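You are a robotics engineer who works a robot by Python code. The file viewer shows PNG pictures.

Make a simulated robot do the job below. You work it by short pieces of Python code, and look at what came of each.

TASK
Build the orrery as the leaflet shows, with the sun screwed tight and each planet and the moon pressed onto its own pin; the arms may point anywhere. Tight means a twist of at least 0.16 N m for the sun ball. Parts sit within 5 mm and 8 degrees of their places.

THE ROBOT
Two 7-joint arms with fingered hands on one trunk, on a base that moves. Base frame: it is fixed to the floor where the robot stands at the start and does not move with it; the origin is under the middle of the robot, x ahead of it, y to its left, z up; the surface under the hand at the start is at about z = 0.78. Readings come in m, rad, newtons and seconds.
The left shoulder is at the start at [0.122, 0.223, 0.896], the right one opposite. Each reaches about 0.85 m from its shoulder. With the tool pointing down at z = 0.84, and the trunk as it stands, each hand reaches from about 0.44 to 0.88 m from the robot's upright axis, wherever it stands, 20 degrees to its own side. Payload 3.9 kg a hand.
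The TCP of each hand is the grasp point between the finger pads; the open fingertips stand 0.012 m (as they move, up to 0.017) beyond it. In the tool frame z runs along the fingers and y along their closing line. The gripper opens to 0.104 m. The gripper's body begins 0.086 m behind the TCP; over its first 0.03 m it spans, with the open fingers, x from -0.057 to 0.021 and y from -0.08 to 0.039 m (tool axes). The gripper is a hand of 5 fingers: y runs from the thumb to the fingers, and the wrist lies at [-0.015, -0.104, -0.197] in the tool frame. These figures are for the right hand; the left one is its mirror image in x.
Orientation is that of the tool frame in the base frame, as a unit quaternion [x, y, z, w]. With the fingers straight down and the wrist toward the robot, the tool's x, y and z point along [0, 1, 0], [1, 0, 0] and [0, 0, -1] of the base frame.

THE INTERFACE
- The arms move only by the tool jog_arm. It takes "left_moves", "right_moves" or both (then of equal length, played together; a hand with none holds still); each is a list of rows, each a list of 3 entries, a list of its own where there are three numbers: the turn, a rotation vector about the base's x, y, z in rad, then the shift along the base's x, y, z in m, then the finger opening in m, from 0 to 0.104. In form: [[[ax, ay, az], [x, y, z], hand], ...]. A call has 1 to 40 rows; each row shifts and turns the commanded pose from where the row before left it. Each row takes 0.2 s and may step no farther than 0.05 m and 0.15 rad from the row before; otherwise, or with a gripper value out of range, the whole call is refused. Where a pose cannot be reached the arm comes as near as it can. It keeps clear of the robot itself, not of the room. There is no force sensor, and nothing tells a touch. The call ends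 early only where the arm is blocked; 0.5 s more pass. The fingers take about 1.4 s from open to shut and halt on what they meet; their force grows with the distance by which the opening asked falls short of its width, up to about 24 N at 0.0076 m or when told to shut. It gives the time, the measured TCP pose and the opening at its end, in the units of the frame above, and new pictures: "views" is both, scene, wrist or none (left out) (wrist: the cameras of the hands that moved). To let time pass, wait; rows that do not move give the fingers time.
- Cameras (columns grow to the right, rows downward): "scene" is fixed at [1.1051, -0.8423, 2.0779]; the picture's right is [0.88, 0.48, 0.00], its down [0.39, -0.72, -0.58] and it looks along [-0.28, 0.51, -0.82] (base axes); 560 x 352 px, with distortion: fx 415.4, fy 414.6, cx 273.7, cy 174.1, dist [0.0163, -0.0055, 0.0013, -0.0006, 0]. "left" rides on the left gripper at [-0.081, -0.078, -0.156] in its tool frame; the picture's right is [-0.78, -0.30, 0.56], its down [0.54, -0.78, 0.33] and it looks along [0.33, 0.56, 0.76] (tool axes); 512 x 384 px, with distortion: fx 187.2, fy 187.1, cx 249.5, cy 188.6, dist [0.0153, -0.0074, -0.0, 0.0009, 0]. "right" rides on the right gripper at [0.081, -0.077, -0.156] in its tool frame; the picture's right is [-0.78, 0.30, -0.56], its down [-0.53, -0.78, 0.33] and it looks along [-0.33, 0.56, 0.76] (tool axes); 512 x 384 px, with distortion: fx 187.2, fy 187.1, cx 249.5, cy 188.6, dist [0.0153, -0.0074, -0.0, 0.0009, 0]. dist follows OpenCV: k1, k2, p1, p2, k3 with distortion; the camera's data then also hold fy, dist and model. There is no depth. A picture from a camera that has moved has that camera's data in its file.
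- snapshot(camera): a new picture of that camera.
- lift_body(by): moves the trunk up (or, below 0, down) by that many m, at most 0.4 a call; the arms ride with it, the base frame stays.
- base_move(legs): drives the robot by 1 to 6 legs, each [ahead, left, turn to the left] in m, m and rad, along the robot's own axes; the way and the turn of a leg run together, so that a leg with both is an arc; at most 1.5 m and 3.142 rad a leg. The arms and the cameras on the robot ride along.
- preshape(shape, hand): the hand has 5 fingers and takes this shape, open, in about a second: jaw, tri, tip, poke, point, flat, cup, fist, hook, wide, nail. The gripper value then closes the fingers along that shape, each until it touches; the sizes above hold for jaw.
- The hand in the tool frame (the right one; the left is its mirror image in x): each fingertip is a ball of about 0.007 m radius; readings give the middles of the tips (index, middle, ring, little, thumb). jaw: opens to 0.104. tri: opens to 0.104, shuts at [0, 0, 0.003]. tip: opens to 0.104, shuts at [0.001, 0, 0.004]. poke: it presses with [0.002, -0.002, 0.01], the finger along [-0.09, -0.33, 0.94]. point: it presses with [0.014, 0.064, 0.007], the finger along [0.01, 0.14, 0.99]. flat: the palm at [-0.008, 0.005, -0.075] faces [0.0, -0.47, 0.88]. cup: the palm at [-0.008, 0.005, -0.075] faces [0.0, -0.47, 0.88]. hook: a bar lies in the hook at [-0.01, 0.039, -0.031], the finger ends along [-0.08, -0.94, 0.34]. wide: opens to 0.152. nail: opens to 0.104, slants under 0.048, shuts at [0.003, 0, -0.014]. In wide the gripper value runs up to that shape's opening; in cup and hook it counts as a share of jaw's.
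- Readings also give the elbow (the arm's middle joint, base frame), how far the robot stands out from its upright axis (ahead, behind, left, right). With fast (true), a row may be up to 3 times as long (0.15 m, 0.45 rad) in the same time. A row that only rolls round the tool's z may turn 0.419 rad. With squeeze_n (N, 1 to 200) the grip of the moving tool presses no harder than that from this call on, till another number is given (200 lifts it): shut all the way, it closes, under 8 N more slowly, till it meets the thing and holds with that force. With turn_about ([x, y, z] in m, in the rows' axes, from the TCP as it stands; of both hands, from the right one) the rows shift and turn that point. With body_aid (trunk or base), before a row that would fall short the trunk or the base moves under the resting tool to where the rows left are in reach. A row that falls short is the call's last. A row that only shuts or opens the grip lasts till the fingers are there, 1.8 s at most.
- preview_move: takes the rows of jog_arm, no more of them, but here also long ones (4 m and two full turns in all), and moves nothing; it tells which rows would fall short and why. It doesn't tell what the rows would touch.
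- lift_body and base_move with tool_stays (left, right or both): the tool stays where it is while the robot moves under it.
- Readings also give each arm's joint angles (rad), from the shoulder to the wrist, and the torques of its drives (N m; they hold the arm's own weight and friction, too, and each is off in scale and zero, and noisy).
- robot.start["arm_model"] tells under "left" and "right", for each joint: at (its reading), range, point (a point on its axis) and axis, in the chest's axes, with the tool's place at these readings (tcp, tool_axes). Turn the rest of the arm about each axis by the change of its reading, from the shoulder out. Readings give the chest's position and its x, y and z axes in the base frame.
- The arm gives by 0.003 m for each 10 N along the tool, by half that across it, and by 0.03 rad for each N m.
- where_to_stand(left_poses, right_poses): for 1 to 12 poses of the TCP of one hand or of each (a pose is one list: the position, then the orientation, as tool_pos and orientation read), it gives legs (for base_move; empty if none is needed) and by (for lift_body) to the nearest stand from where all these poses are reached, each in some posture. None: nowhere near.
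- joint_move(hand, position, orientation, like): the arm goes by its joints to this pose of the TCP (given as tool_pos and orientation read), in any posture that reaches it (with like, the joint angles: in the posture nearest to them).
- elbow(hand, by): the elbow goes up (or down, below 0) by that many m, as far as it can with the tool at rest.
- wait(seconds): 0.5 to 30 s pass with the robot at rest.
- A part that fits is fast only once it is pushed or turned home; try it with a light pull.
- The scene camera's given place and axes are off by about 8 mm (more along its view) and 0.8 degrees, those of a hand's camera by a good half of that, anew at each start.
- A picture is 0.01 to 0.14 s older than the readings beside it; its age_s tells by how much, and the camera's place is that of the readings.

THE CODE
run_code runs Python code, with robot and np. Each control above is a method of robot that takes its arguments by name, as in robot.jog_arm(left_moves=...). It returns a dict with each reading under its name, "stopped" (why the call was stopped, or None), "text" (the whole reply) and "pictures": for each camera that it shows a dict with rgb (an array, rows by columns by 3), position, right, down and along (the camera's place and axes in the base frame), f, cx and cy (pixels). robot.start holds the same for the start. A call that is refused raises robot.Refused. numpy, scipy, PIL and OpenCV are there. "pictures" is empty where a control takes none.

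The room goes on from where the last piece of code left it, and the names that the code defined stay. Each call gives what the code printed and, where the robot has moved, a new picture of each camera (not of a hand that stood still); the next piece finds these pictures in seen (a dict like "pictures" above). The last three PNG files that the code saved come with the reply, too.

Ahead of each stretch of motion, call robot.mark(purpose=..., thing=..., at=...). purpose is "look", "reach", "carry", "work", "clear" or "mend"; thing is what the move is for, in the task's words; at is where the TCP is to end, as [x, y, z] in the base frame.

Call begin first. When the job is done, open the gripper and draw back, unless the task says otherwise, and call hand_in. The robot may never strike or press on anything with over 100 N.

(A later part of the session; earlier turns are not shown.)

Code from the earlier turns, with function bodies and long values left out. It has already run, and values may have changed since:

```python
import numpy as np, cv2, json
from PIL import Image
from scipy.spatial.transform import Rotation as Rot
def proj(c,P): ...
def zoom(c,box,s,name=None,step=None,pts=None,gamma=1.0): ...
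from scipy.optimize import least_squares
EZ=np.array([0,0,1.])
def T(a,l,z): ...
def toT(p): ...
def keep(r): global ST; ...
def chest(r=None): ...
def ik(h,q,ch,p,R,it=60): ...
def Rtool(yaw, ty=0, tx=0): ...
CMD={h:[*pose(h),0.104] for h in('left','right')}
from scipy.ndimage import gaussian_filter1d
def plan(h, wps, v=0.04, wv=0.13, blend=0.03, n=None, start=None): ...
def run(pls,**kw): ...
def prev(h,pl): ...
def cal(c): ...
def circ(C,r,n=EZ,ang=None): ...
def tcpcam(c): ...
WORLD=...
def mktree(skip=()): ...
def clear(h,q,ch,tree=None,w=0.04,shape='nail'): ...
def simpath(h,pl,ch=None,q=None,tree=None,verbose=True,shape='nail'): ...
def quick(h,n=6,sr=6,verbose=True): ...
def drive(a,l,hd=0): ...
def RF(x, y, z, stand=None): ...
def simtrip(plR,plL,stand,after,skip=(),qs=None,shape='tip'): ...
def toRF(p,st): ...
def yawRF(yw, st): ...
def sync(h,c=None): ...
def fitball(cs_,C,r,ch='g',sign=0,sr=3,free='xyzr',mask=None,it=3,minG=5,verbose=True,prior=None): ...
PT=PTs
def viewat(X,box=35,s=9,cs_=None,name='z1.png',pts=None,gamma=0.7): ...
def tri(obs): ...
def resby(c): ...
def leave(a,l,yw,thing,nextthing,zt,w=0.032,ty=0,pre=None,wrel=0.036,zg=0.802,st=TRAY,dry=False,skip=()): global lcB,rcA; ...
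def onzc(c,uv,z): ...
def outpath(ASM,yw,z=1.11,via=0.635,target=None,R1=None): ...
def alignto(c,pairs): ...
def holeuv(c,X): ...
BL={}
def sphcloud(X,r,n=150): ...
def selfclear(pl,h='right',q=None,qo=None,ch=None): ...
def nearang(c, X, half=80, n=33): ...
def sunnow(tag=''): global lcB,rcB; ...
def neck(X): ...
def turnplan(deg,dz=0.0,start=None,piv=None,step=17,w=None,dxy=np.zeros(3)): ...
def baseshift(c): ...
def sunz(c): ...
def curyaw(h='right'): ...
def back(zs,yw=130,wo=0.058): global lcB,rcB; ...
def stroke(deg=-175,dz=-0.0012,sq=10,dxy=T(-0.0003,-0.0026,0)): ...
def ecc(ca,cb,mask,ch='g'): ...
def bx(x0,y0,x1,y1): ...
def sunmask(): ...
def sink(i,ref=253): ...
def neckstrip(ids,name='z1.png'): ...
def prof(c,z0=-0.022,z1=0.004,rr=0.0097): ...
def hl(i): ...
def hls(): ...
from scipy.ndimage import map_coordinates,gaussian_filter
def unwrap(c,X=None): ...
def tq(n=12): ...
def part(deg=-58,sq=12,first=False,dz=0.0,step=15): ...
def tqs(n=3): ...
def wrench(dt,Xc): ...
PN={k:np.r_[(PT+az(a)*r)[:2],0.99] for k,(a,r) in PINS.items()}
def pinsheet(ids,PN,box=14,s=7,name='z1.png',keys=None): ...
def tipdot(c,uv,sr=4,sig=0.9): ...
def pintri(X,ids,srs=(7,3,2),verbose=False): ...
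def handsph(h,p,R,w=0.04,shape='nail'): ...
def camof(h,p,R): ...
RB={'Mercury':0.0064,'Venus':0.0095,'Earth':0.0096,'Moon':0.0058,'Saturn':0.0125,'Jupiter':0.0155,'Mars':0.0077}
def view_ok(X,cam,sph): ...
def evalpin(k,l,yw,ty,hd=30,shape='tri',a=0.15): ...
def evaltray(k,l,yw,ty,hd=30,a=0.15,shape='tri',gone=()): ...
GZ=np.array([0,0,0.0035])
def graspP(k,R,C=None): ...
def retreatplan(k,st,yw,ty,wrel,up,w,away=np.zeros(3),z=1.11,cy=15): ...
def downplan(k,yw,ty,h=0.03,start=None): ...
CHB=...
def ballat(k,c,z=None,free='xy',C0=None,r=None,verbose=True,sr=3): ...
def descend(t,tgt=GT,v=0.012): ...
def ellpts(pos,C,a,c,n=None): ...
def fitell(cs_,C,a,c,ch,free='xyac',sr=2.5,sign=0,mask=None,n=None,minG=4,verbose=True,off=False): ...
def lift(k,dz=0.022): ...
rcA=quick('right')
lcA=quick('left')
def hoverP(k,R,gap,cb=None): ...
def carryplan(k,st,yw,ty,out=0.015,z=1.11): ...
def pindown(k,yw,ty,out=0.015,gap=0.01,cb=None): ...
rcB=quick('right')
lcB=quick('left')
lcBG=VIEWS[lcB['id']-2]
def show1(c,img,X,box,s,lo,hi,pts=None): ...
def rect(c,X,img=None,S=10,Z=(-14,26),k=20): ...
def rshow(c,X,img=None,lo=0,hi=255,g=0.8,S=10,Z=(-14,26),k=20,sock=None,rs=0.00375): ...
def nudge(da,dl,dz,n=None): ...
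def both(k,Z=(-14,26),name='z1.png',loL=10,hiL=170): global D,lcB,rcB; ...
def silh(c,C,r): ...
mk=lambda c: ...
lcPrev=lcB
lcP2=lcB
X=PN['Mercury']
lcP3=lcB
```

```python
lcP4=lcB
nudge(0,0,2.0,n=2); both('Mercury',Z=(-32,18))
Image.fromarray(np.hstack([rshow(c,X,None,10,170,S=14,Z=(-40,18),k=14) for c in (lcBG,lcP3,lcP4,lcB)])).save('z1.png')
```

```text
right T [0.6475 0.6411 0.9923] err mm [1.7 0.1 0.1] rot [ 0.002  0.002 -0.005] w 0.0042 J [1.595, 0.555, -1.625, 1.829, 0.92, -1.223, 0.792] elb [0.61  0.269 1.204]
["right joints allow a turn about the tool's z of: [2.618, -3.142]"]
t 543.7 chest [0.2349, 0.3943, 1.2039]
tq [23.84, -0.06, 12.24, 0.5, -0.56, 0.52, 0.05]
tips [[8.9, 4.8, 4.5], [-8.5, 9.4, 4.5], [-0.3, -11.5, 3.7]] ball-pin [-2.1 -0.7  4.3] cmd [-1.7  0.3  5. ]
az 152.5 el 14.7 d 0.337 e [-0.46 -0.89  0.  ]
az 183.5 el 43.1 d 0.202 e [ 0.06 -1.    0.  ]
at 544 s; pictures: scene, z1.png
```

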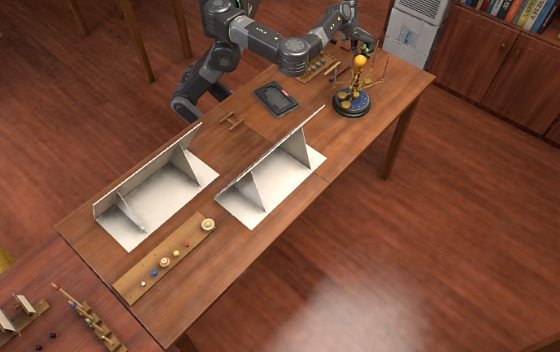

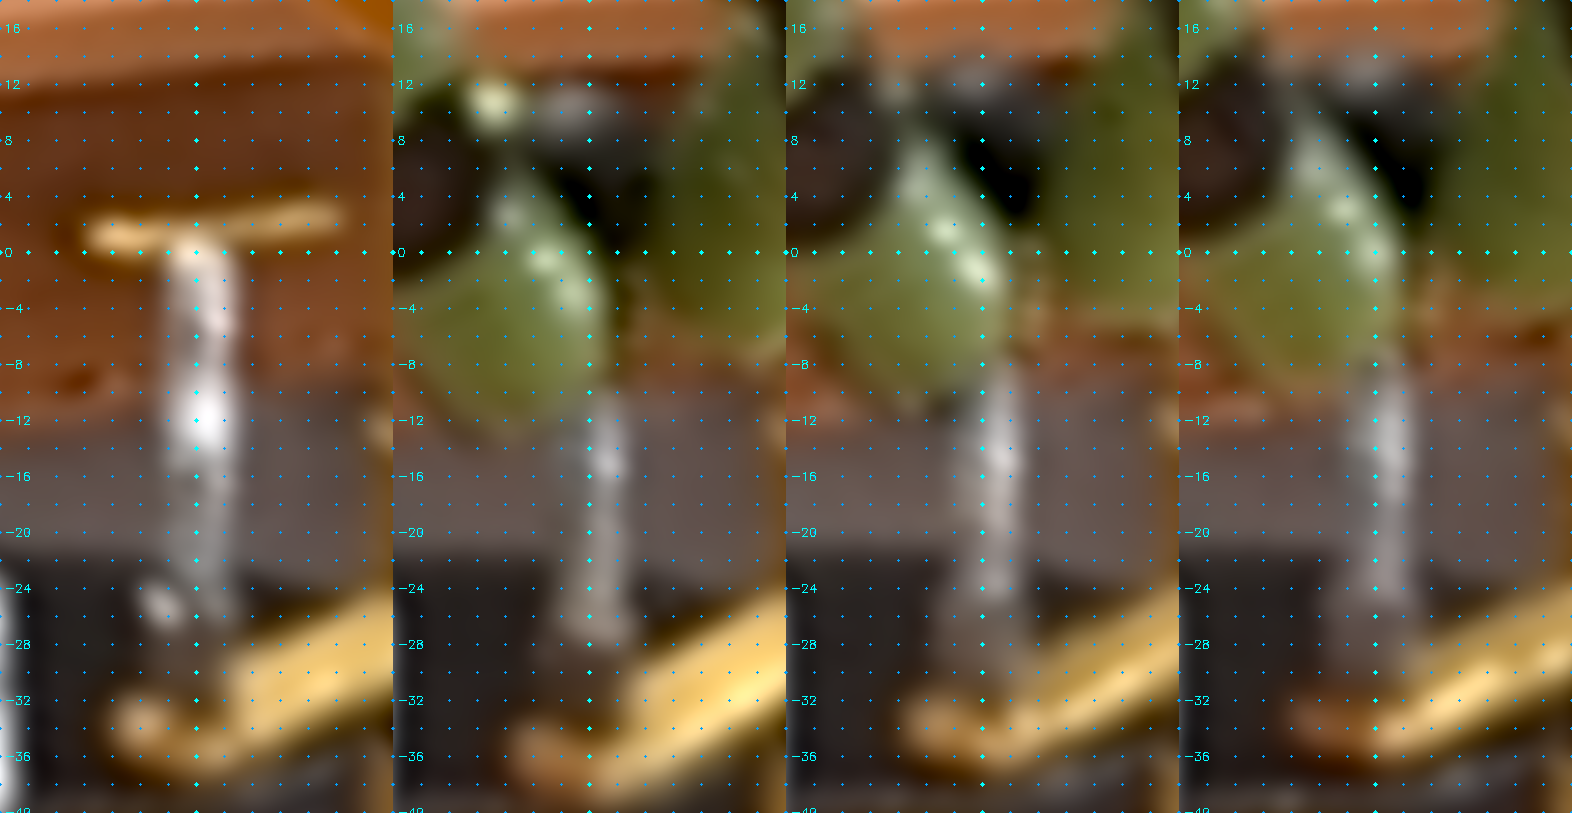

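```python
PLACED=['Mercury']; WORLD['bMercury']=sphcloud(PN['Mercury']+[0,0,0.007],0.0065); OT=mktree()
stV=(0.15,-0.22,30); p,R,w=CMD['right']; sync('right',rcB)
aw=-R[:,2]*0.048; plR=retreatplan('Venus',stV,25,0,0.021,0.0,0.030,away=aw,cy=0)
# slower first part
def slowstart(pl,away,n=3):
    p,R,w=pl[0]; pre=[(p+away*s,R,w) for s in (0.08,0.25,0.5)]; return pre
def retreatplan(k,st,yw,ty,wrel,away,w,z=1.11,cy=0):
    p,R,_=CMD['right']; R1=Rtool(yw,ty); g=graspP(k,R1); tg=RF(*toRF(np.r_[(g+T(0.025,0,0))[:2],z],st))
    pre=[(p,R,wrel)]+[(p+away*s,R,wrel) for s in (0.1,0.35,0.75)]; p1=p+away*1.3; mid=p1+(tg-p1)*0.2; mid[2]=z-0.01
    return pre+plan('right',[(p1,None,None),(mid,None,None),(tg,Rtool(yawRF(yw+cy,st),ty),w)],start=pre[-1])
plR=retreatplan('Venus',stV,25,0,0.021,aw,0.030); prev('right',plR); selfclear(plR)
simpath('right',plR[:5],tree=mktree(('bMercury','pinMercury')),shape='tri')
WV=WORLD['venus']
ch,q,out=simtrip(plR,None,stV,{'right':downplan('Venus',25,0)},skip=('venus',),shape='tri')
```

```text
every row is in reach
self (0.143, 'cam', 'body', array([0.65, 0.64, 0.99]))
sim right 5 err 0.0000 lim 0.66(j4) tips:10 curl:9 thenar:38 body:43 roll:74 [ 1.68  0.55 -1.58  1.85  1.02 -1.29  0.77] [0.606 0.272 1.228]
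sim right 16 err 0.0000 lim 0.33(j4) tips:2 curl:9 thenar:38 body:43 roll:74 [ 1.81  1.52 -1.42  2.17  1.36 -1.39  0.74] [ 0.469 -0.004  1.214]
drive right tips:74 curl:95 tcp [ 0.675 -0.349  1.11 ]
drive left tips:92 curl:61 body:66 tcp [0.456 0.12  0.912]
sim right 9 err 0.0000 lim 0.29(j4) fore:27 wrist:30 tips:24 curl:45 thenar:77 roll:62 cam:44 [ 1.3   1.47 -1.89  2.16  0.46 -0.79  1.32] [ 0.477 -0.658  1.183]
at 544 s; pictures: scene
```

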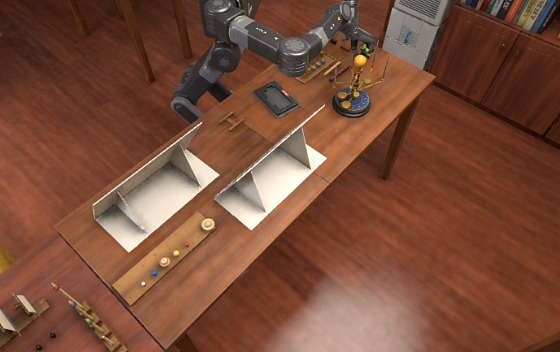

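```python
robot.mark(purpose='clear',thing='Mercury',at=[float(x) for x in plR[-1][0]])
r=run({'right':plR},squeeze_n=200); assert not r['stopped']
lcB=quick('left'); X=PN['Mercury']
Image.fromarray(np.hstack([rshow(c,X,None,10,190,S=14,Z=(-40,18),k=12) for c in (lcBG,lcB)])).save('z1.png')
C,rr=fitball([lcB],X+[0,0,0.007],0.0065,ch=CHB['Mercury'],free='z'); print(np.round(1000*toT(C-X),1))
```

```text
right T [0.6833 0.3154 1.1126] err mm [1.9 1.6 2.6] rot [-0.001  0.008 -0.009] w 0.029 J [1.731, 1.508, -1.347, 2.171, 1.346, -1.401, 0.766] elb [ 0.471 -0.005  1.221]
["right joints allow a turn about the tool's z of: [2.443, -3.491]"]
t 548.7 chest [0.2326, 0.3904, 1.2091]
loc 36 med 0.13 [-1.6 -0.1  0.2  0.7  3.   1.2]
ball [0.6483 0.6402 0.9909] r 0.0065 n [72] med 0.47
[0.  0.  7.1]
at 549 s; pictures: scene, right, z1.png
```

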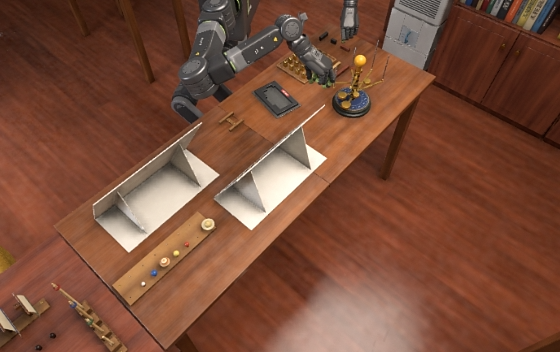

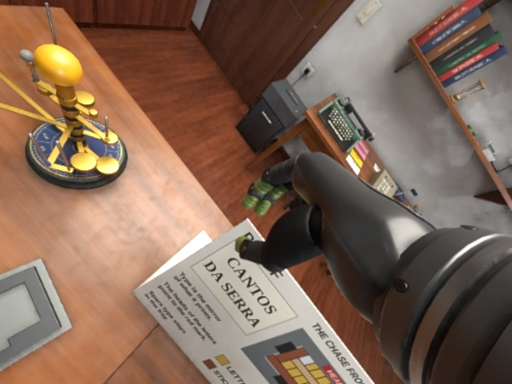

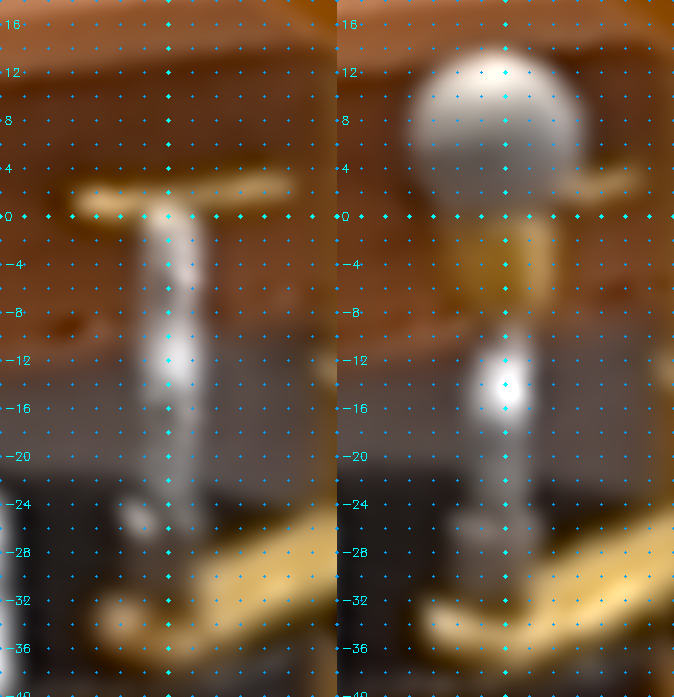

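```python
def totray(k,st,yw,ty,h=0.03):
    global rcA,lcA
    R1=Rtool(yw,ty); robot.mark(purpose='reach',thing=k,at=[float(x) for x in graspP(k,R1)])
    r=drive(*st); assert not r['stopped']
    rcA=quick('right'); sync('right',rcA)
    pl=plan('right',downplan(k,yw,ty,h)); simpath('right',pl,tree=mktree((k.lower(),)),shape='tri')
    q=np.array(ST['right_joint angles']); worst=9
    for p,R,w in pl:
        q,e=ik('right',q,chest(),p,R,20); worst=min(worst,min(clear('right',q,chest(),mktree((k.lower(),)),w,'tri').values()))
    assert worst>0.008,worst
    r=run({'right':pl}); assert not r['stopped']
    rcA=quick('right',verbose=False); lcA=quick('left',verbose=False)
    viewat(BL[k.lower()][0],36,9,cs_=[rcA,lcA],pts=np.array([v[0] for v in BL.values()]))
totray('Venus',stV,25,0)
X,t=ballat('Venus',rcA); viewat(X,36,9,cs_=[rcA,lcA],pts=silh(rcA,X,RB['Venus']))
```

```text
leg [-0.338 -0.575  0.009] now [ 0.1503 -0.2221  0.    ] hd 30.1 None
left [0.4575 0.1179 0.9113] err [0.2 1.4 1.3] [-0.002  0.002  0.001] 0.03
right [ 0.6778 -0.3453  1.1124] err [2.5 4.7 2.4] [ 0.001  0.002 -0.01 ] 0.029
t 552.9 chest [0.0707, -0.2567, 1.2098]
loc 77 med 0.05 [-1.2 -2.1  1.   0.4 -0.3  0.4]
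sim right 9 err 0.0000 lim 0.28(j4) fore:28 wrist:30 tips:23 curl:45 thenar:77 roll:62 cam:44 [ 1.21  1.45 -1.81  2.15  0.45 -0.79  1.33] [ 0.48  -0.659  1.183]
right T [ 0.6496 -0.3506  0.8427] err mm [-0.3 -2.1  2.7] rot [ 0.001  0.004 -0.001] w 0.029 J [1.131, 1.47, -1.716, 2.159, 0.468, -0.794, 1.3] elb [ 0.477 -0.659  1.183]
["right joints allow a turn about the tool's z of: [2.094, -0.349]"]
t 555.7 chest [0.0707, -0.2562, 1.2098]
few 0
ball [ 0.6508 -0.3503  0.8065] r 0.0094 n [72] med 0.12
in tool [ 0.5  2.6 35.2] world-tcp [  2.    1.6 -35.2]
at 556 s; pictures: scene, right, left, z1.png
```

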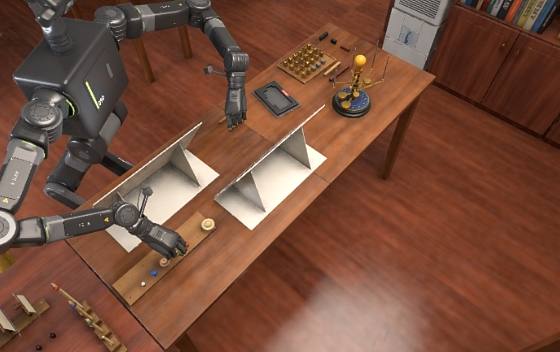

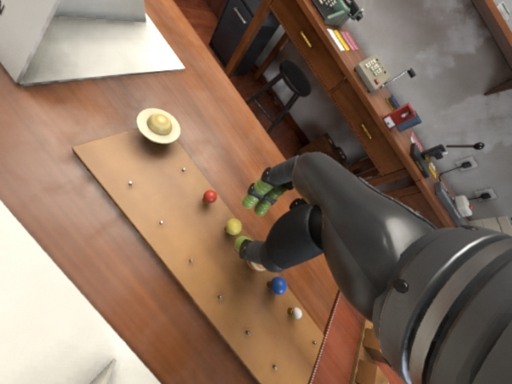

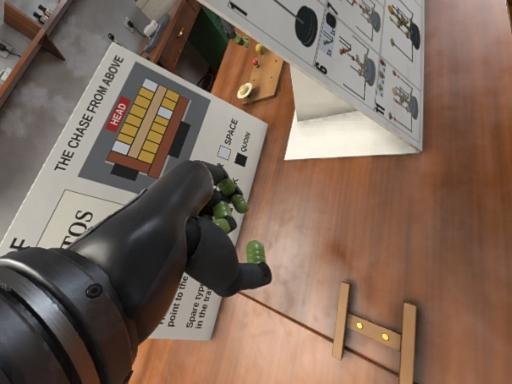

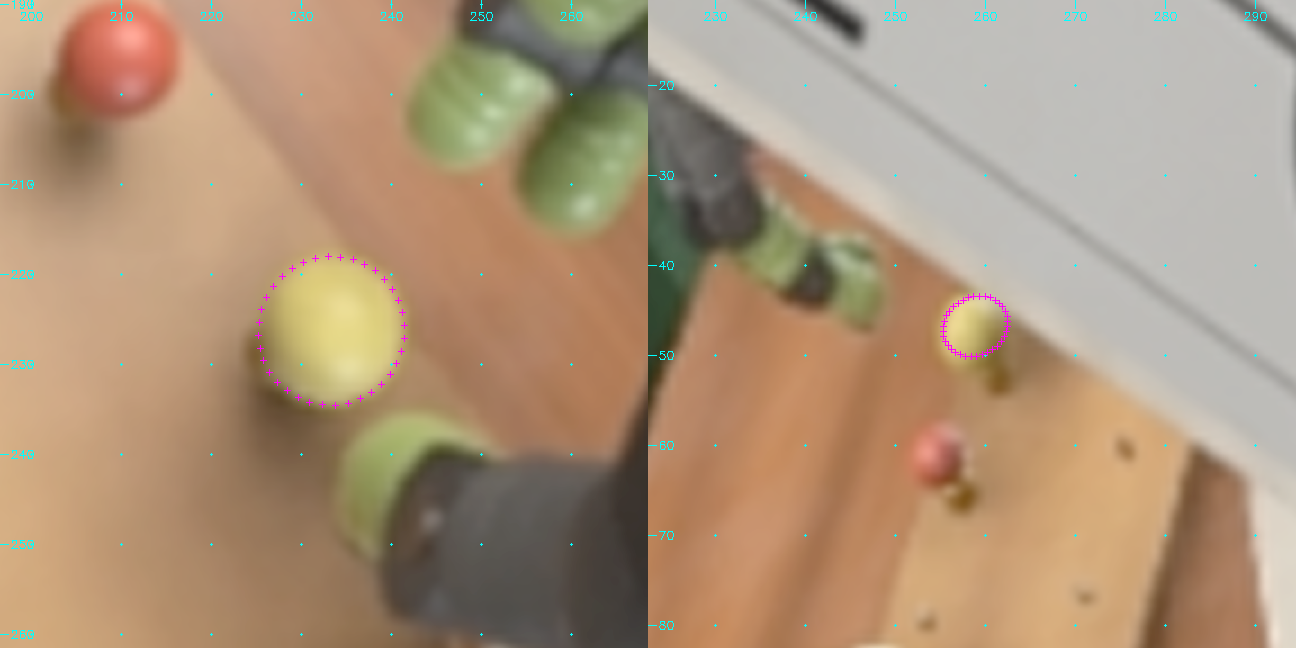

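```python
GT=np.array([0.0,0.0,0.0042])
r=descend(t,GT); rcA=quick('right',verbose=False); lcA=quick('left',verbose=False); X,t=ballat('Venus',rcA); print(ST['right_joint torques'],np.round(1000*rcA['tips'][[0,1,4]],1))
viewat(X,24,14,cs_=[rcA,lcA],pts=silh(rcA,X,RB['Venus']))
```

```text
right T [ 0.6545 -0.3482  0.812 ] err mm [ 2.4 -1.3  3. ] rot [0.001 0.004 0.002] w 0.029 J [1.15, 1.401, -1.822, 2.079, 0.365, -0.749, 1.4] elb [ 0.493 -0.646  1.173]
["right joints allow a turn about the tool's z of: [2.094, -0.349]"]
t 557.1 chest [0.0693, -0.2553, 1.2095]
few 0
ball [ 0.6502 -0.3488  0.8065] r 0.0094 n [67] med 0.11
in tool [ 0.1 -2.9  4.8] world-tcp [-2.7 -1.1 -4.8]
[8.67, 6.04, 7.25, 2.03, -0.31, 0.13, 0.08] [[  8.8  22.    4.3]
 [ -7.6  22.3   3.8]
 [  0.  -23.1   3.4]]
at 557 s; pictures: scene, right, z1.png
```

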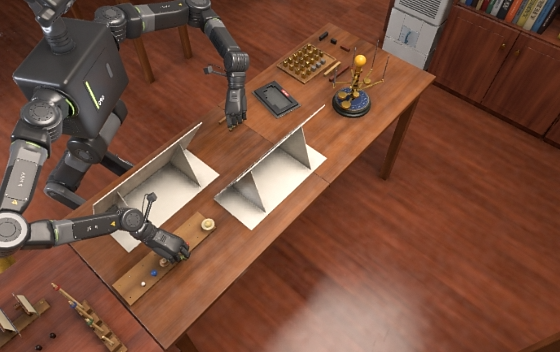

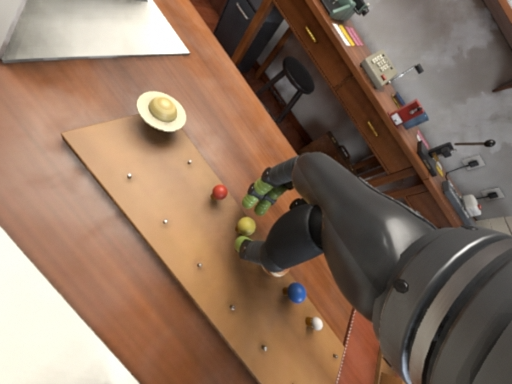

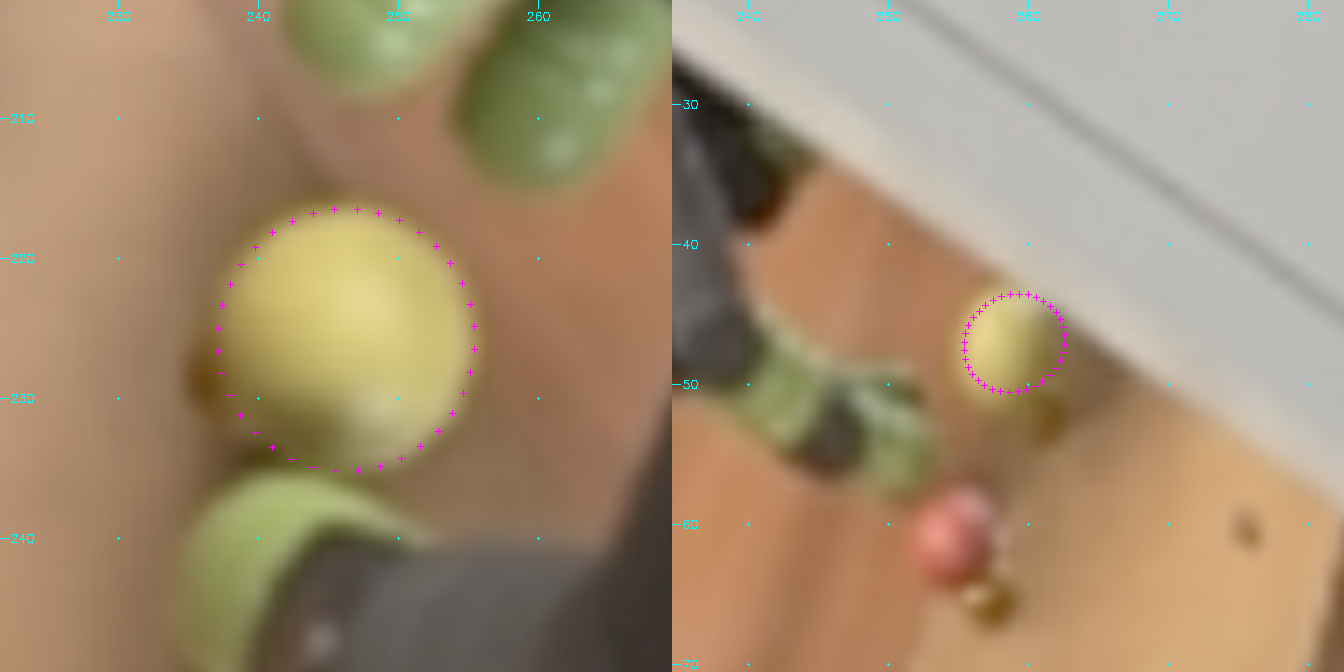

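```python
p,R,w=CMD['right']; rcO=rcA
r=run({'right':[(p+R@(t-GT)*0.9,R,w)]*2+[(p+R@(t-GT)*0.9,R,0.0)]*3},squeeze_n=5); rcG=quick('right',verbose=False); X,t=ballat('Venus',rcG); print(np.round(1000*rcG['tips'][[0,1,4]],1))
Image.fromarray(np.hstack([zoom(c,(228,204,268,244),12,None,10,gamma=0.7) for c in (rcO,rcG)])).save('z1.png')
```

```text
right T [ 0.6509 -0.3482  0.8104] err mm [ 1.3 -0.2  1.9] rot [ 0.001  0.004 -0.001] w 0.0095 J [1.143, 1.407, -1.824, 2.084, 0.353, -0.747, 1.408] elb [ 0.489 -0.648  1.172]
["right joints allow a turn about the tool's z of: [2.094, -0.349]"]
t 559.2 chest [0.0692, -0.2553, 1.2095]
few 0
ball [ 0.6528 -0.3504  0.8065] r 0.0098 n [44] med 0.33
in tool [-1.6  1.7  3.3] world-tcp [ 2.2 -0.7 -3.3]
[[  9.3  10.2   4.4]
 [ -8.3  12.7   4.6]
 [  0.6 -16.4   3.5]]
at 559 s; pictures: scene, right, z1.png
```

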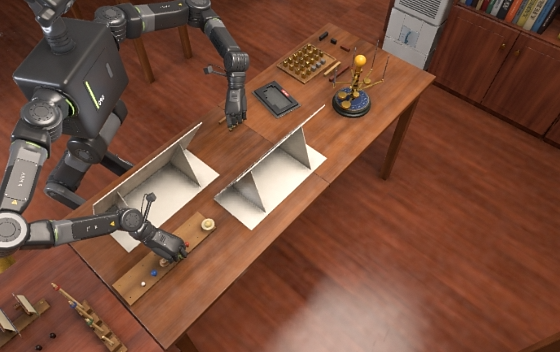

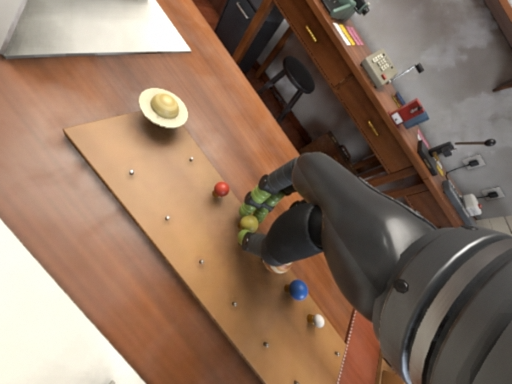

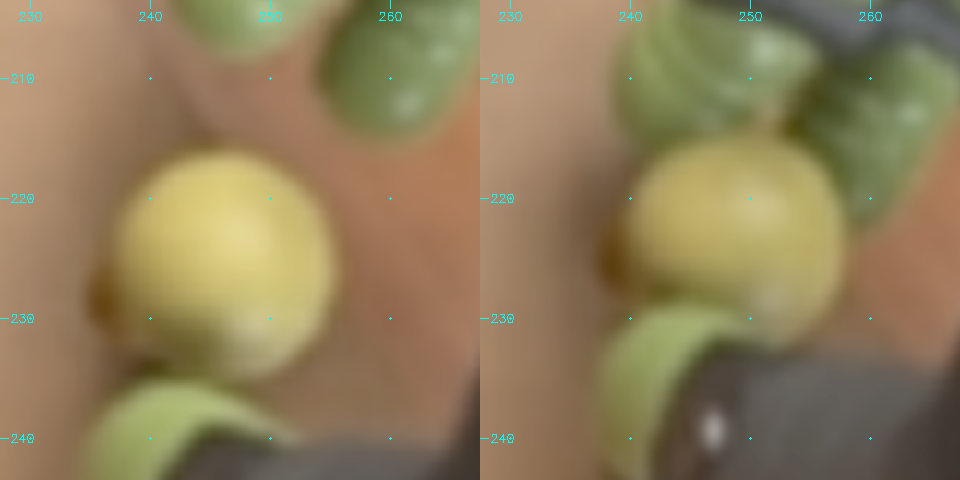

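```python
RB['Venus']=0.0095; WORLD.pop('venus',None); OT=mktree()
def carryplan(k,st,yw,ty,out=0.015,z=1.11,cy=12):
    p,R,w=CMD['right']; R1=Rtool(yw,ty); d=PN[k]-PT; d[2]=0; d/=np.linalg.norm(d); h=hoverP(k,R1,0.01)+d*out
    tg=RF(*toRF(np.r_[h[:2],z],st)); pre=[(p+[0,0,zz],R,w) for zz in(0.003,0.009,0.020)]
    wps=[(p+T(0.003,0,0.05),None,None),(p+T(0.025,0,0.14),None,None),(np.r_[(p+T(0.025,0,0))[:2],z-0.02],Rot.from_rotvec([0,0,np.radians(cy)]).as_matrix()@R,None),(tg,Rtool(yawRF(yw,st),ty),None)]
    return pre+plan('right',wps,start=pre[-1])
for yw in(50,60): evalpin('Venus',0.35,yw,0)
stP=(0.15,0.35,30); YW=55
plR=carryplan('Venus',stP,YW,0); prev('right',plR); selfclear(plR)
ch,q,out=simtrip(plR,None,stP,{'right':pindown('Venus',YW,0)},shape='tri')
```

```text
Venus l 0.35 yaw 50 ty 0 ik 0.0000 lim 0.86 {'tips': 14, 'body': 49} self 184 | L az 155 el 13 d 0.38 uv [138. 105.] stereo 49 vis L 14.7 R 4.7 Lclear 72
Venus l 0.35 yaw 60 ty 0 ik 0.0000 lim 0.90 {'tips': 9, 'curl': 49, 'body': 48} self 198 | L az 155 el 13 d 0.38 uv [138. 105.] stereo 53 vis L 13.8 R 4.7 Lclear 72
every row is in reach
self (0.246, 'tips', 'body', array([ 0.69, -0.04,  1.11]))
sim right 19 err 0.0001 lim 0.31(j4) fore:23 wrist:32 tips:17 curl:20 thenar:51 body:56 roll:62 cam:44 [ 1.7   0.66 -1.42  1.61  1.34 -1.23  0.56] [ 0.596 -0.431  1.242]
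drive right tips:75 curl:92 tcp [0.686 0.528 1.11 ]
drive left curl:71 body:76 tcp [0.455 0.689 0.912]
sim right 3 err 0.0000 lim 0.83(j6) tips:12 curl:59 body:63 [ 1.54  0.64 -1.5   1.63  1.17 -1.08  0.64] [0.598 0.147 1.198]
at 559 s; pictures: scene
```

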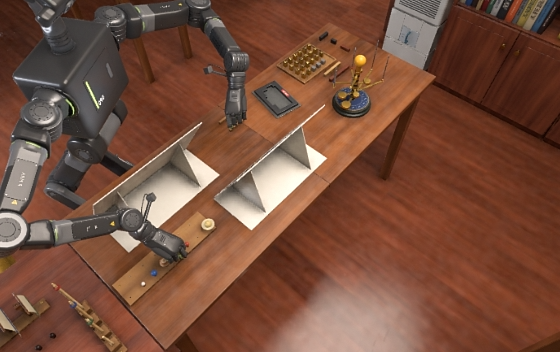

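```python
def carry(k,plR,stP,yw,ty):
    global rcA,rcB,lcB,lcBG
    robot.mark(purpose='carry',thing=k,at=[float(x) for x in PN[k]+[0,0,RB[k]]-Rtool(yw,ty)@GZ])
    r=run({'right':plR}); assert not r['stopped']
    rcA=quick('right',verbose=False); print('tips',np.round(1000*rcA['tips'][[0,1,4]],1).tolist())
    assert abs(rcA['w']-rcG['w'])<0.005,'width changed'
    r=drive(*stP); assert not r['stopped']
    rcB=quick('right'); lcB=quick('left'); lcBG=lcB; sync('right',rcB); print('tips',np.round(1000*rcB['tips'][[0,1,4]],1).tolist())
    viewat(PN[k],40,8,pts=np.array(list(PN.values())))
    Image.fromarray(np.hstack([zoom(c,(222,198,274,250),9,None,10,gamma=0.7) for c in (rcG,rcA,rcB)])).save('z2.png')
carry('Venus',plR,stP,YW,0)
```

```text
right T [ 0.6873 -0.0427  1.1119] err mm [0.8 1.2 1.9] rot [-0.004  0.006  0.003] w 0.0075 J [1.705, 0.66, -1.419, 1.614, 1.346, -1.237, 0.555] elb [ 0.597 -0.431  1.244]
["right joints allow a turn about the tool's z of: [2.443, -1.745]"]
t 563.5 chest [0.0713, -0.254, 1.2091]
tips [[9.3, 8.5, 4.2], [-8.7, 11.1, 3.4], [-0.8, -14.6, 3.0]]
leg [ 0.286  0.495 -0.001] now [0.1517 0.3468 0.    ] hd 30.3 None
left [0.4583 0.6888 0.9116] err [0.9 2.2 1.6] [-0.004  0.001  0.005] 0.03
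right [0.6898 0.5279 1.1102] err [2.6 0.9 0.2] [-0.005  0.004  0.005] 0.0085
t 567.4 chest [0.207, 0.298, 1.2089]
loc 27 med 0.10 [ 0.1  0.1  0.8  0.6  0.5 -1.3]
loc 62 med 0.07 [ 0.2  0.5  0.7 -1.3 -0.3  1.2]
tips [[9.3, 8.5, 4.2], [-8.5, 12.2, 5.4], [0.0, -14.9, 2.8]]
at 567 s; pictures: scene, right, left, z1.png, z2.png
```

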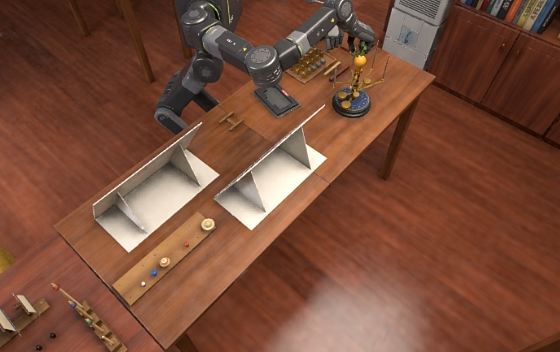

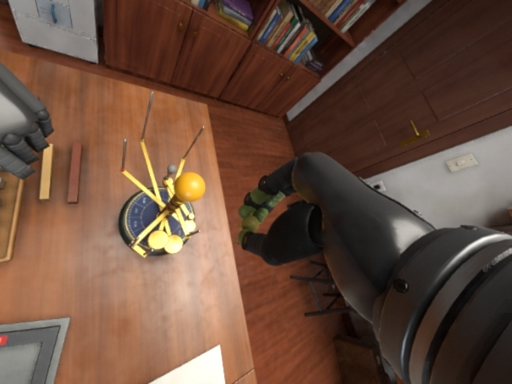

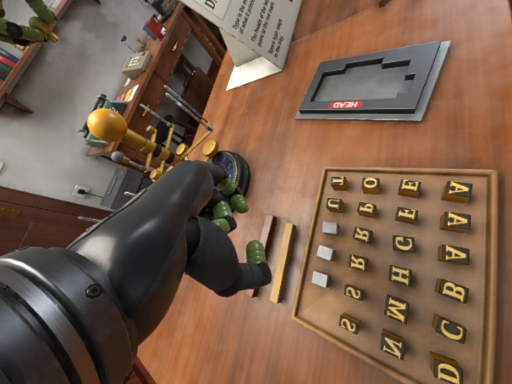

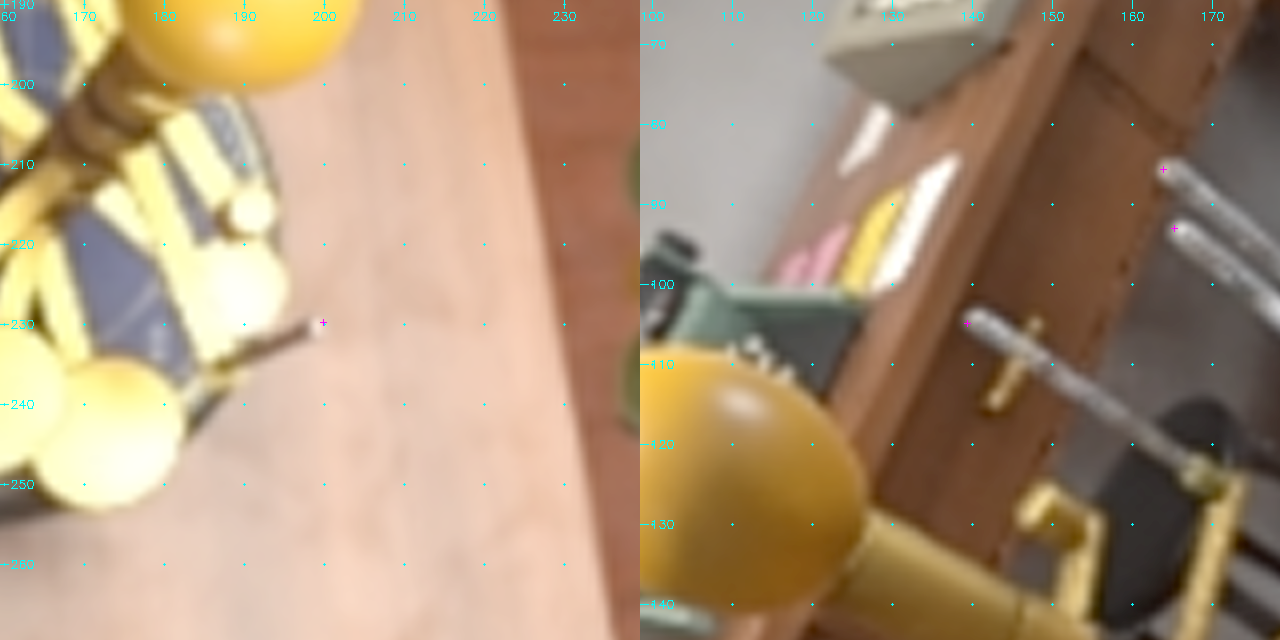

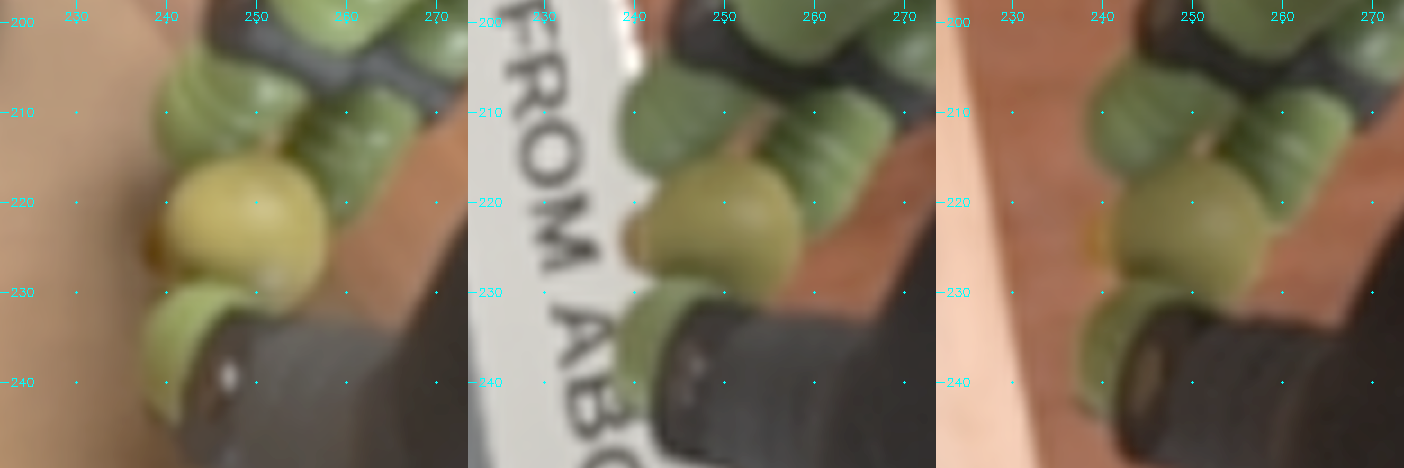

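```python
def tohover(k,yw,ty,cb=None,gap=0.009,Z=(-10,36)):
    pl=plan('right',pindown(k,yw,ty,gap=gap,cb=cb),v=0.025); simpath('right',pl,tree=mktree(('pin'+k,)),shape='tri')
    r=run({'right':pl}); assert not r['stopped']; print('tq',ST['right_joint torques'])
    both(k,Z=Z)
def rshow(c,X,img=None,lo=0,hi=255,g=0.8,S=None,Z=(-14,26),k=None,sock=None,rs=0.00375):
    S=S or SW[0]; k=k or SW[1]
    o,s,z,e,d=rect(c,X,img,S,Z,k); im=(255*np.clip((o-lo)/(hi-lo),0,1)**g).astype(np.uint8); im=np.ascontiguousarray(np.dstack([im]*3) if im.ndim==2 else im)
    for a in range(-int(S/2)*2,S+1,2):
        for b in range(int(Z[0]/2)*2,Z[1]+1,2): cv2.circle(im,((a+S)*k,(Z[1]-b)*k),2 if a==0 or b==0 else 1,(0,255,255) if a==0 or b==0 else (0,160,255),-1)
    for b in range(int(Z[0]/4)*4,Z[1],4): cv2.putText(im,str(b),(4,(Z[1]-b)*k+4),0,0.4,(0,255,255),1)
    if sock is not None:
        cc=cal(c)
        for Q in sock:
            v=Q-cc['position']; t=((X-cc['position'])@d)/(v@d); W=(cc['position']+t*v-X)*1000; cv2.circle(im,(int(round((W@e+S)*k)),int(round((Z[1]-W[2])*k))),2,(255,0,255),-1)
    return im
SW=(12,16)
tohover('Venus',YW,0,cb=np.array([-0.0015,-0.0005,0.0035]),Z=(-10,46))
```

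```text
sim right 6 err 0.0000 lim 0.79(j6) tips:19 curl:58 thenar:75 body:61 [ 1.54  0.65 -1.5   1.66  1.16 -1.08  0.67] [0.604 0.148 1.198]
right T [0.685  0.5418 1.0146] err mm [ 3.5 -1.6  1.8] rot [-0.003 -0.001 -0.001] w 0.007 J [1.546, 0.653, -1.499, 1.663, 1.155, -1.087, 0.668] elb [0.605 0.144 1.198]
["right joints allow a turn about the tool's z of: [2.618, -1.92]"]
t 569.8 chest [0.2071, 0.298, 1.2089]
tq [20.84, 0.9, 9.77, 0.43, -0.3, 0.4, 0.07]
tips [[9.3, 8.5, 4.2], [-8.7, 10.8, 3.4], [-0.4, -15.4, 4.2]] ball-pin [-0.  -0.6 26.3] cmd [-0.9  1.3 25.5]
az 155.4 el 13.1 d 0.377 e [-0.42 -0.91  0.  ]
az 189.3 el 58.3 d 0.220 e [ 0.16 -0.99  0.  ]
at 570 s; pictures: scene, right, z1.png
```

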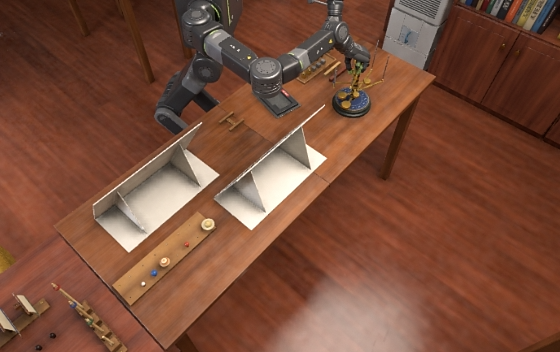

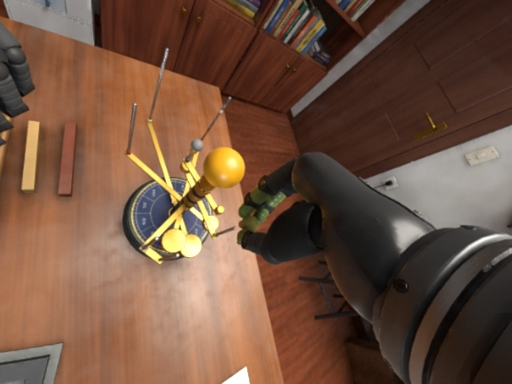

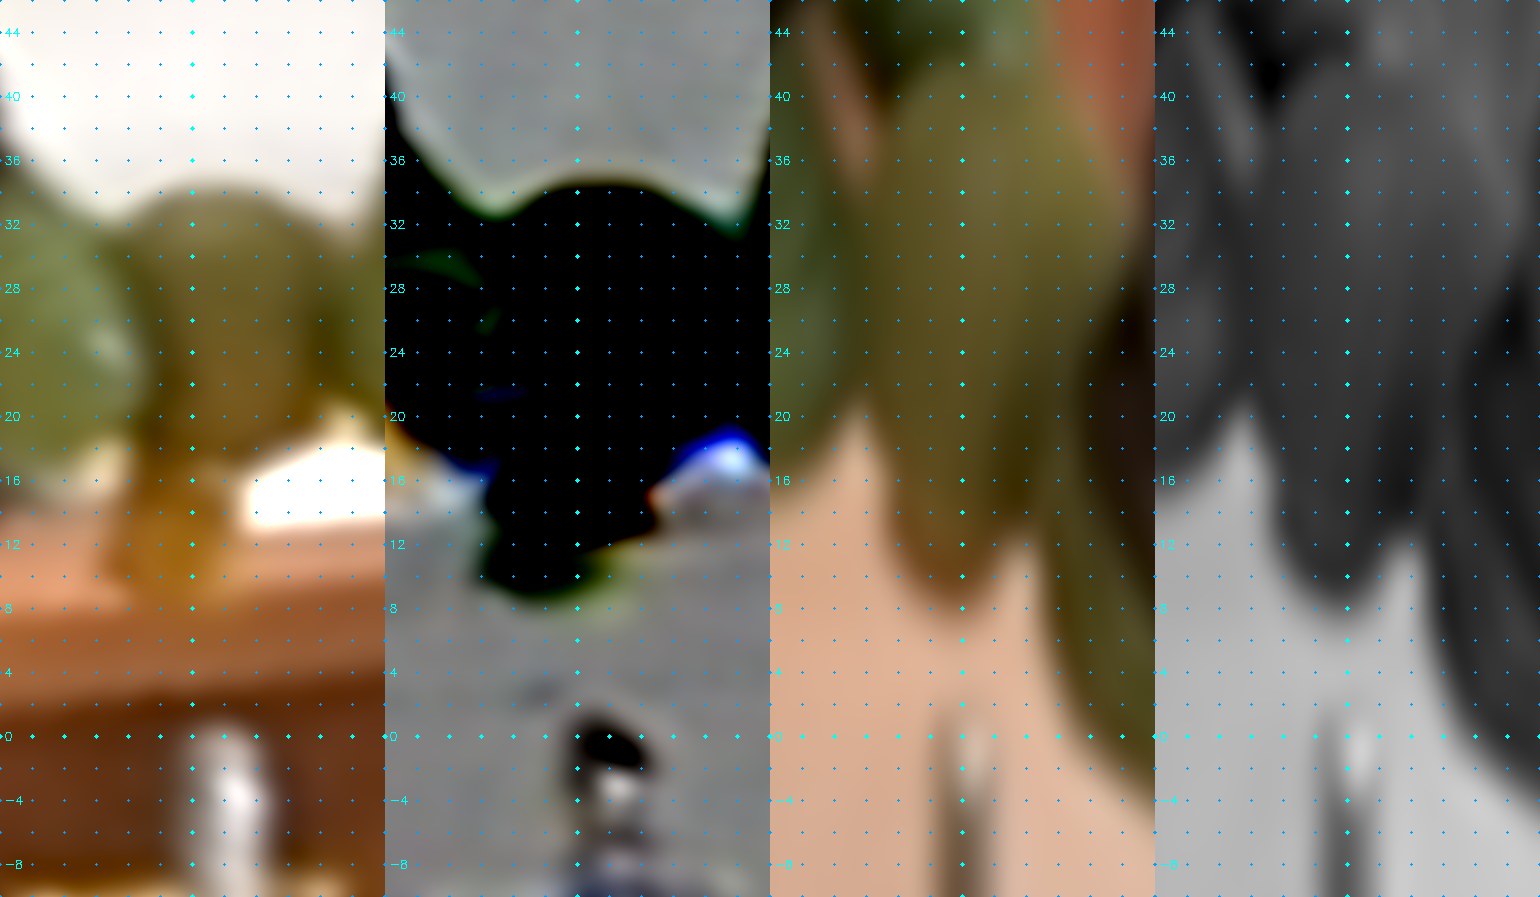

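```python
def edge_rgb(c,cc,P,N,sr=1.5,img=None,minG=5):
    uv=proj(cc,P); nn=proj(cc,P+N*0.001)-uv
    if len(P)>2:
        tg=np.gradient(uv,axis=0); n2=np.c_[tg[:,1],-tg[:,0]]; n2/=np.linalg.norm(n2,axis=1)[:,None]+1e-9; nn=n2*np.sign((n2*nn).sum(1))[:,None]
    s=np.arange(-sr-1,sr+1.01,0.1); G=uv[:,None]+s[None,:,None]*nn[:,None]; img=c['rgbf'] if img is None else img
    I=np.stack([map_coordinates(img[...,j],[G[...,1],G[...,0]],order=3,mode='nearest') for j in range(3)],-1)
    g=np.linalg.norm(gaussian_filter1d(I,3,axis=1,order=1,mode='nearest')*10,axis=2)[:,10:-10]; s=s[10:-10]; k=g.argmax(1)
    return uv+s[k][:,None]*nn,nn,(g.max(1)>minG)&(k>0)&(k<len(s)-1),g.max(1)
def shifted(c,duv):
    cc=dict(cal(c)); cc['cx']=cc['cx']+duv[0]; cc['cy']=cc['cy']+duv[1]; return cc
RP=0.002; RS=0.004
def pinoff(c,X,z0=-0.018,z1=-0.004,top=True,sr=3.0):
    # image shift that puts the model pin on the seen one
    duv=np.zeros(2); cc=cal(c); u0=proj(cc,X); up=proj(cc,X+[0,0,0.001])-u0; pxz=np.linalg.norm(up); up/=pxz; sd=np.array([-up[1],up[0]])
    zz=np.linspace(z0,z1,15); U=proj(cc,X+zz[:,None]*EZ); d=cc['position']-X; el=np.arctan2(d[2],np.hypot(*d[:2])); e=np.cross(EZ,d); e/=np.linalg.norm(e)
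    hw=abs((proj(cc,X+e*RP)-u0)@sd); s=np.arange(-8,8.01,0.05); G=U[:,None]+s[None,:,None]*sd
    I=np.stack([map_coordinates(c['rgbf'][...,j],[G[...,1],G[...,0]],order=3) for j in range(3)],-1)
    g=np.sqrt(np.linalg.norm(gaussian_filter1d(I,6,axis=1,order=1)*20,axis=2)).mean(0); o=np.arange(-sr,sr,0.02); best=(0,)
    for dw in(-0.2,0,0.2,0.4):
        sc=np.interp(o-hw-dw,s,g)*np.interp(o+hw+dw,s,g)
        if sc.max()>best[0]: best=(sc.max(),o[sc.argmax()],dw)
    duv=best[1]*sd
    if top:
        t=np.arange(-3,3.01,0.05); G=(u0+duv+up*pxz*1000*RP*np.tan(el)*0.85)[None,None]+t[None,:,None]*up+np.array([-0.5,0,0.5])[:,None,None]*hw*sd
        I=np.stack([map_coordinates(c['rgbf'][...,j],[G[...,1],G[...,0]],order=3) for j in range(3)],-1)
        g=np.linalg.norm(gaussian_filter1d(I,6,axis=1,order=1)*20,axis=2).mean(0); m=np.abs(t)<1.6; duv=duv+t[m][g[m].argmax()]*up
    return duv
def occl(cc,P,c_r,margin=0.0015):
    p,R=tcpcam(c_r); tp=c_r['tips']; S=[]
    for j,(dy,rr) in {0:(1,0.0068),1:(1,0.0068),4:(-1,0.0085)}.items():
        for h in np.arange(0,0.045,0.004): S.append(np.r_[p+R@(tp[j]+[0,dy*h*0.45,-h]),rr+h*0.06])
    S=np.array(S); d=cc['position']-P; d/=np.linalg.norm(d,axis=1)[:,None]; V=S[None,:,:3]-P[:,None]; t=(V*d[:,None]).sum(2)
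    dist=np.linalg.norm(V-t[...,None]*d[:,None],axis=2)-S[None,:,3]
    return ((dist<margin)&(t>-0.004)).any(1)
def partpts(cc,C,n,r,L=None):
    L=L or r+0.0072; v=C-cc['position']; d=np.linalg.norm(v); v/=d; P,N=circ(C-v*r*r/d,r*np.sqrt(1-r*r/d/d),v)[:2]
    out=[(P,N)]; B=C+n*L; v=B-cc['position']; v/=np.linalg.norm(v); sd=np.cross(n,v); sd/=np.linalg.norm(sd); fw=np.cross(sd,n); fw*=-np.sign(fw@v)
    a=np.radians(np.linspace(-80,80,17)); Nn=np.cos(a)[:,None]*fw+np.sin(a)[:,None]*sd; out.append((B+RS*Nn,Nn+n*0.7))
    h=np.linspace(0.0008,0.005,7)
    for sg in(1,-1): out.append((B-h[:,None]*n+sg*RS*sd,np.tile(sg*sd,(7,1))))
    return out
def fitpart(k,C,n,cams,c_r,r=None,fixn=False,sr0=2.0,verbose=True,npri=0.25):
    r=r or RB[k]; x=np.r_[C,n[:2]]; mk=lambda x:np.r_[x[3:5],-np.sqrt(1-x[3]**2-x[4]**2)]; n0=n[:2].copy(); C0=C.copy()
    for it in range(4):
        D=[]
        for c,cc in cams:
            pp=partpts(cc,x[:3],mk(x),r); e=[]
            for j,(P,N) in enumerate(pp):
                E,nn,ok,g=edge_rgb(c,cc,P,N,sr0 if it==0 else 1.2); ok&=~occl(cc,P,c_r)
                d=cc['position']-P; d/=np.linalg.norm(d,axis=1)[:,None]
                if j: V=x[:3]-P; ok&=np.linalg.norm(V-(V*d).sum(1)[:,None]*d,axis=1)>r+0.0007
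                else:
                    S=x[:3]+np.linspace(r*0.8,r+0.0072,5)[:,None]*mk(x); V=S[None]-P[:,None]; ok&=np.linalg.norm(V-(V*d[:,None]).sum(2)[...,None]*d[:,None],axis=2).min(1)>RS+0.0008
                e.append((E,nn,ok,np.minimum(1,g/15)))
            D.append(e)
        def f(y):
            return np.concatenate([(((proj(cc,P)-E)*nn).sum(1)*wt)[ok] for (c,cc),e in zip(cams,D) for (P,N),(E,nn,ok,wt) in zip(partpts(cc,y[:3],mk(y),r),e)]+[(y[3:5]-n0)/(1e-4 if fixn else npri)*0.2,(y[:3]-C0)/0.004*0.2])
        o=least_squares(f,x,loss='cauchy',f_scale=0.5 if it==0 else 0.25,x_scale=[0.001]*3+[0.05]*2); x=o.x
    if verbose: print('n pts',[[int(q[2].sum()) for q in e] for e in D],'med %.2f'%np.median(np.abs(o.fun[:-5])))
    return x[:3],mk(x),D
def measure(k,C=None,n=None,Z=(-10,46),topR=True,offR=None,fixn=False,zr=(-0.018,-0.004),zl=(-0.018,-0.004),sr0=2.0,L=None):
    global PC,PNn,OFFL,OFFR
    X=PN[k]; p,R=tcpcam(rcB); u=np.round(proj(cal(lcB),X)).astype(int); f,_=ecc(lcB,lcBG,bx(u[0]+22,u[1]-10,u[0]+70,u[1]+45))
    OFFL=proj(cal(lcBG),X)+pinoff(lcBG,X,*zl)-f[:2]-proj(cal(lcB),X)
    OFFR=pinoff(rcB,X,*zr,top=topR) if offR is None else offR
    cams=[(lcB,shifted(lcB,OFFL)),(rcB,shifted(rcB,OFFR))]
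    C=p+R@GZ if C is None else C; n=-EZ if n is None else n
    PC,PNn,D=fitpart(k,C,n,cams,rcB,fixn=fixn,sr0=sr0); B=PC+PNn*(RB[k]+0.0072)
    print('off L',np.round(OFFL,2),'R',np.round(OFFR,2),'| ball-pin',np.round(1000*toT(PC-X),1),'socket-pin',np.round(1000*toT(B-X),1),'tilt',np.round(np.degrees(toT(PNn)[:2]),1),'in tool',np.round(1000*(PC-p)@R,1))
    ims=[]
    for (c,cc),e in zip(cams,D):
        c2=dict(c); c2['cx']=c['cx']+cc['cx']-cal(c)['cx']; c2['cy']=c['cy']+cc['cy']-cal(c)['cy']
        pts=np.vstack([P[q[2]] for (P,N),q in zip(partpts(cc,PC,PNn,RB[k]),e)]+[circ(X,RP)[0][::6]])
        hi=220 if c is lcB else 255
        ims+=[rshow(c2,X,None,10,hi,Z=Z),rshow(c2,X,None,10,hi,Z=Z,sock=pts)]
    Image.fromarray(np.hstack(ims)).save('z1.png'); return B-X
X=PN['Venus']
measure('Venus',C=X+T(0.0015,-0.0003,0.0245),n=T(0.133,0.149,-0.98))
```

```text
code287:43: RuntimeWarning: invalid value encountered in sqrt
  r=r or RB[k]; x=np.r_[C,n[:2]]; mk=lambda x:np.r_[x[3:5],-np.sqrt(1-x[3]**2-x[4]**2)]; n0=n[:2].copy(); C0=C.copy()
n pts [[23, 16, 7, 7], [29, 0, 0, 0]] med 0.16
off L [ 0.7  -1.01] R [ 1.51 -0.53] | ball-pin [-0.4 -0.5 24.9] socket-pin [5.2 2.3 9.4] tilt [19.4  9.5] in tool [ 0.4 -0.2  4.9]
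at 570 s; pictures: z1.png
```

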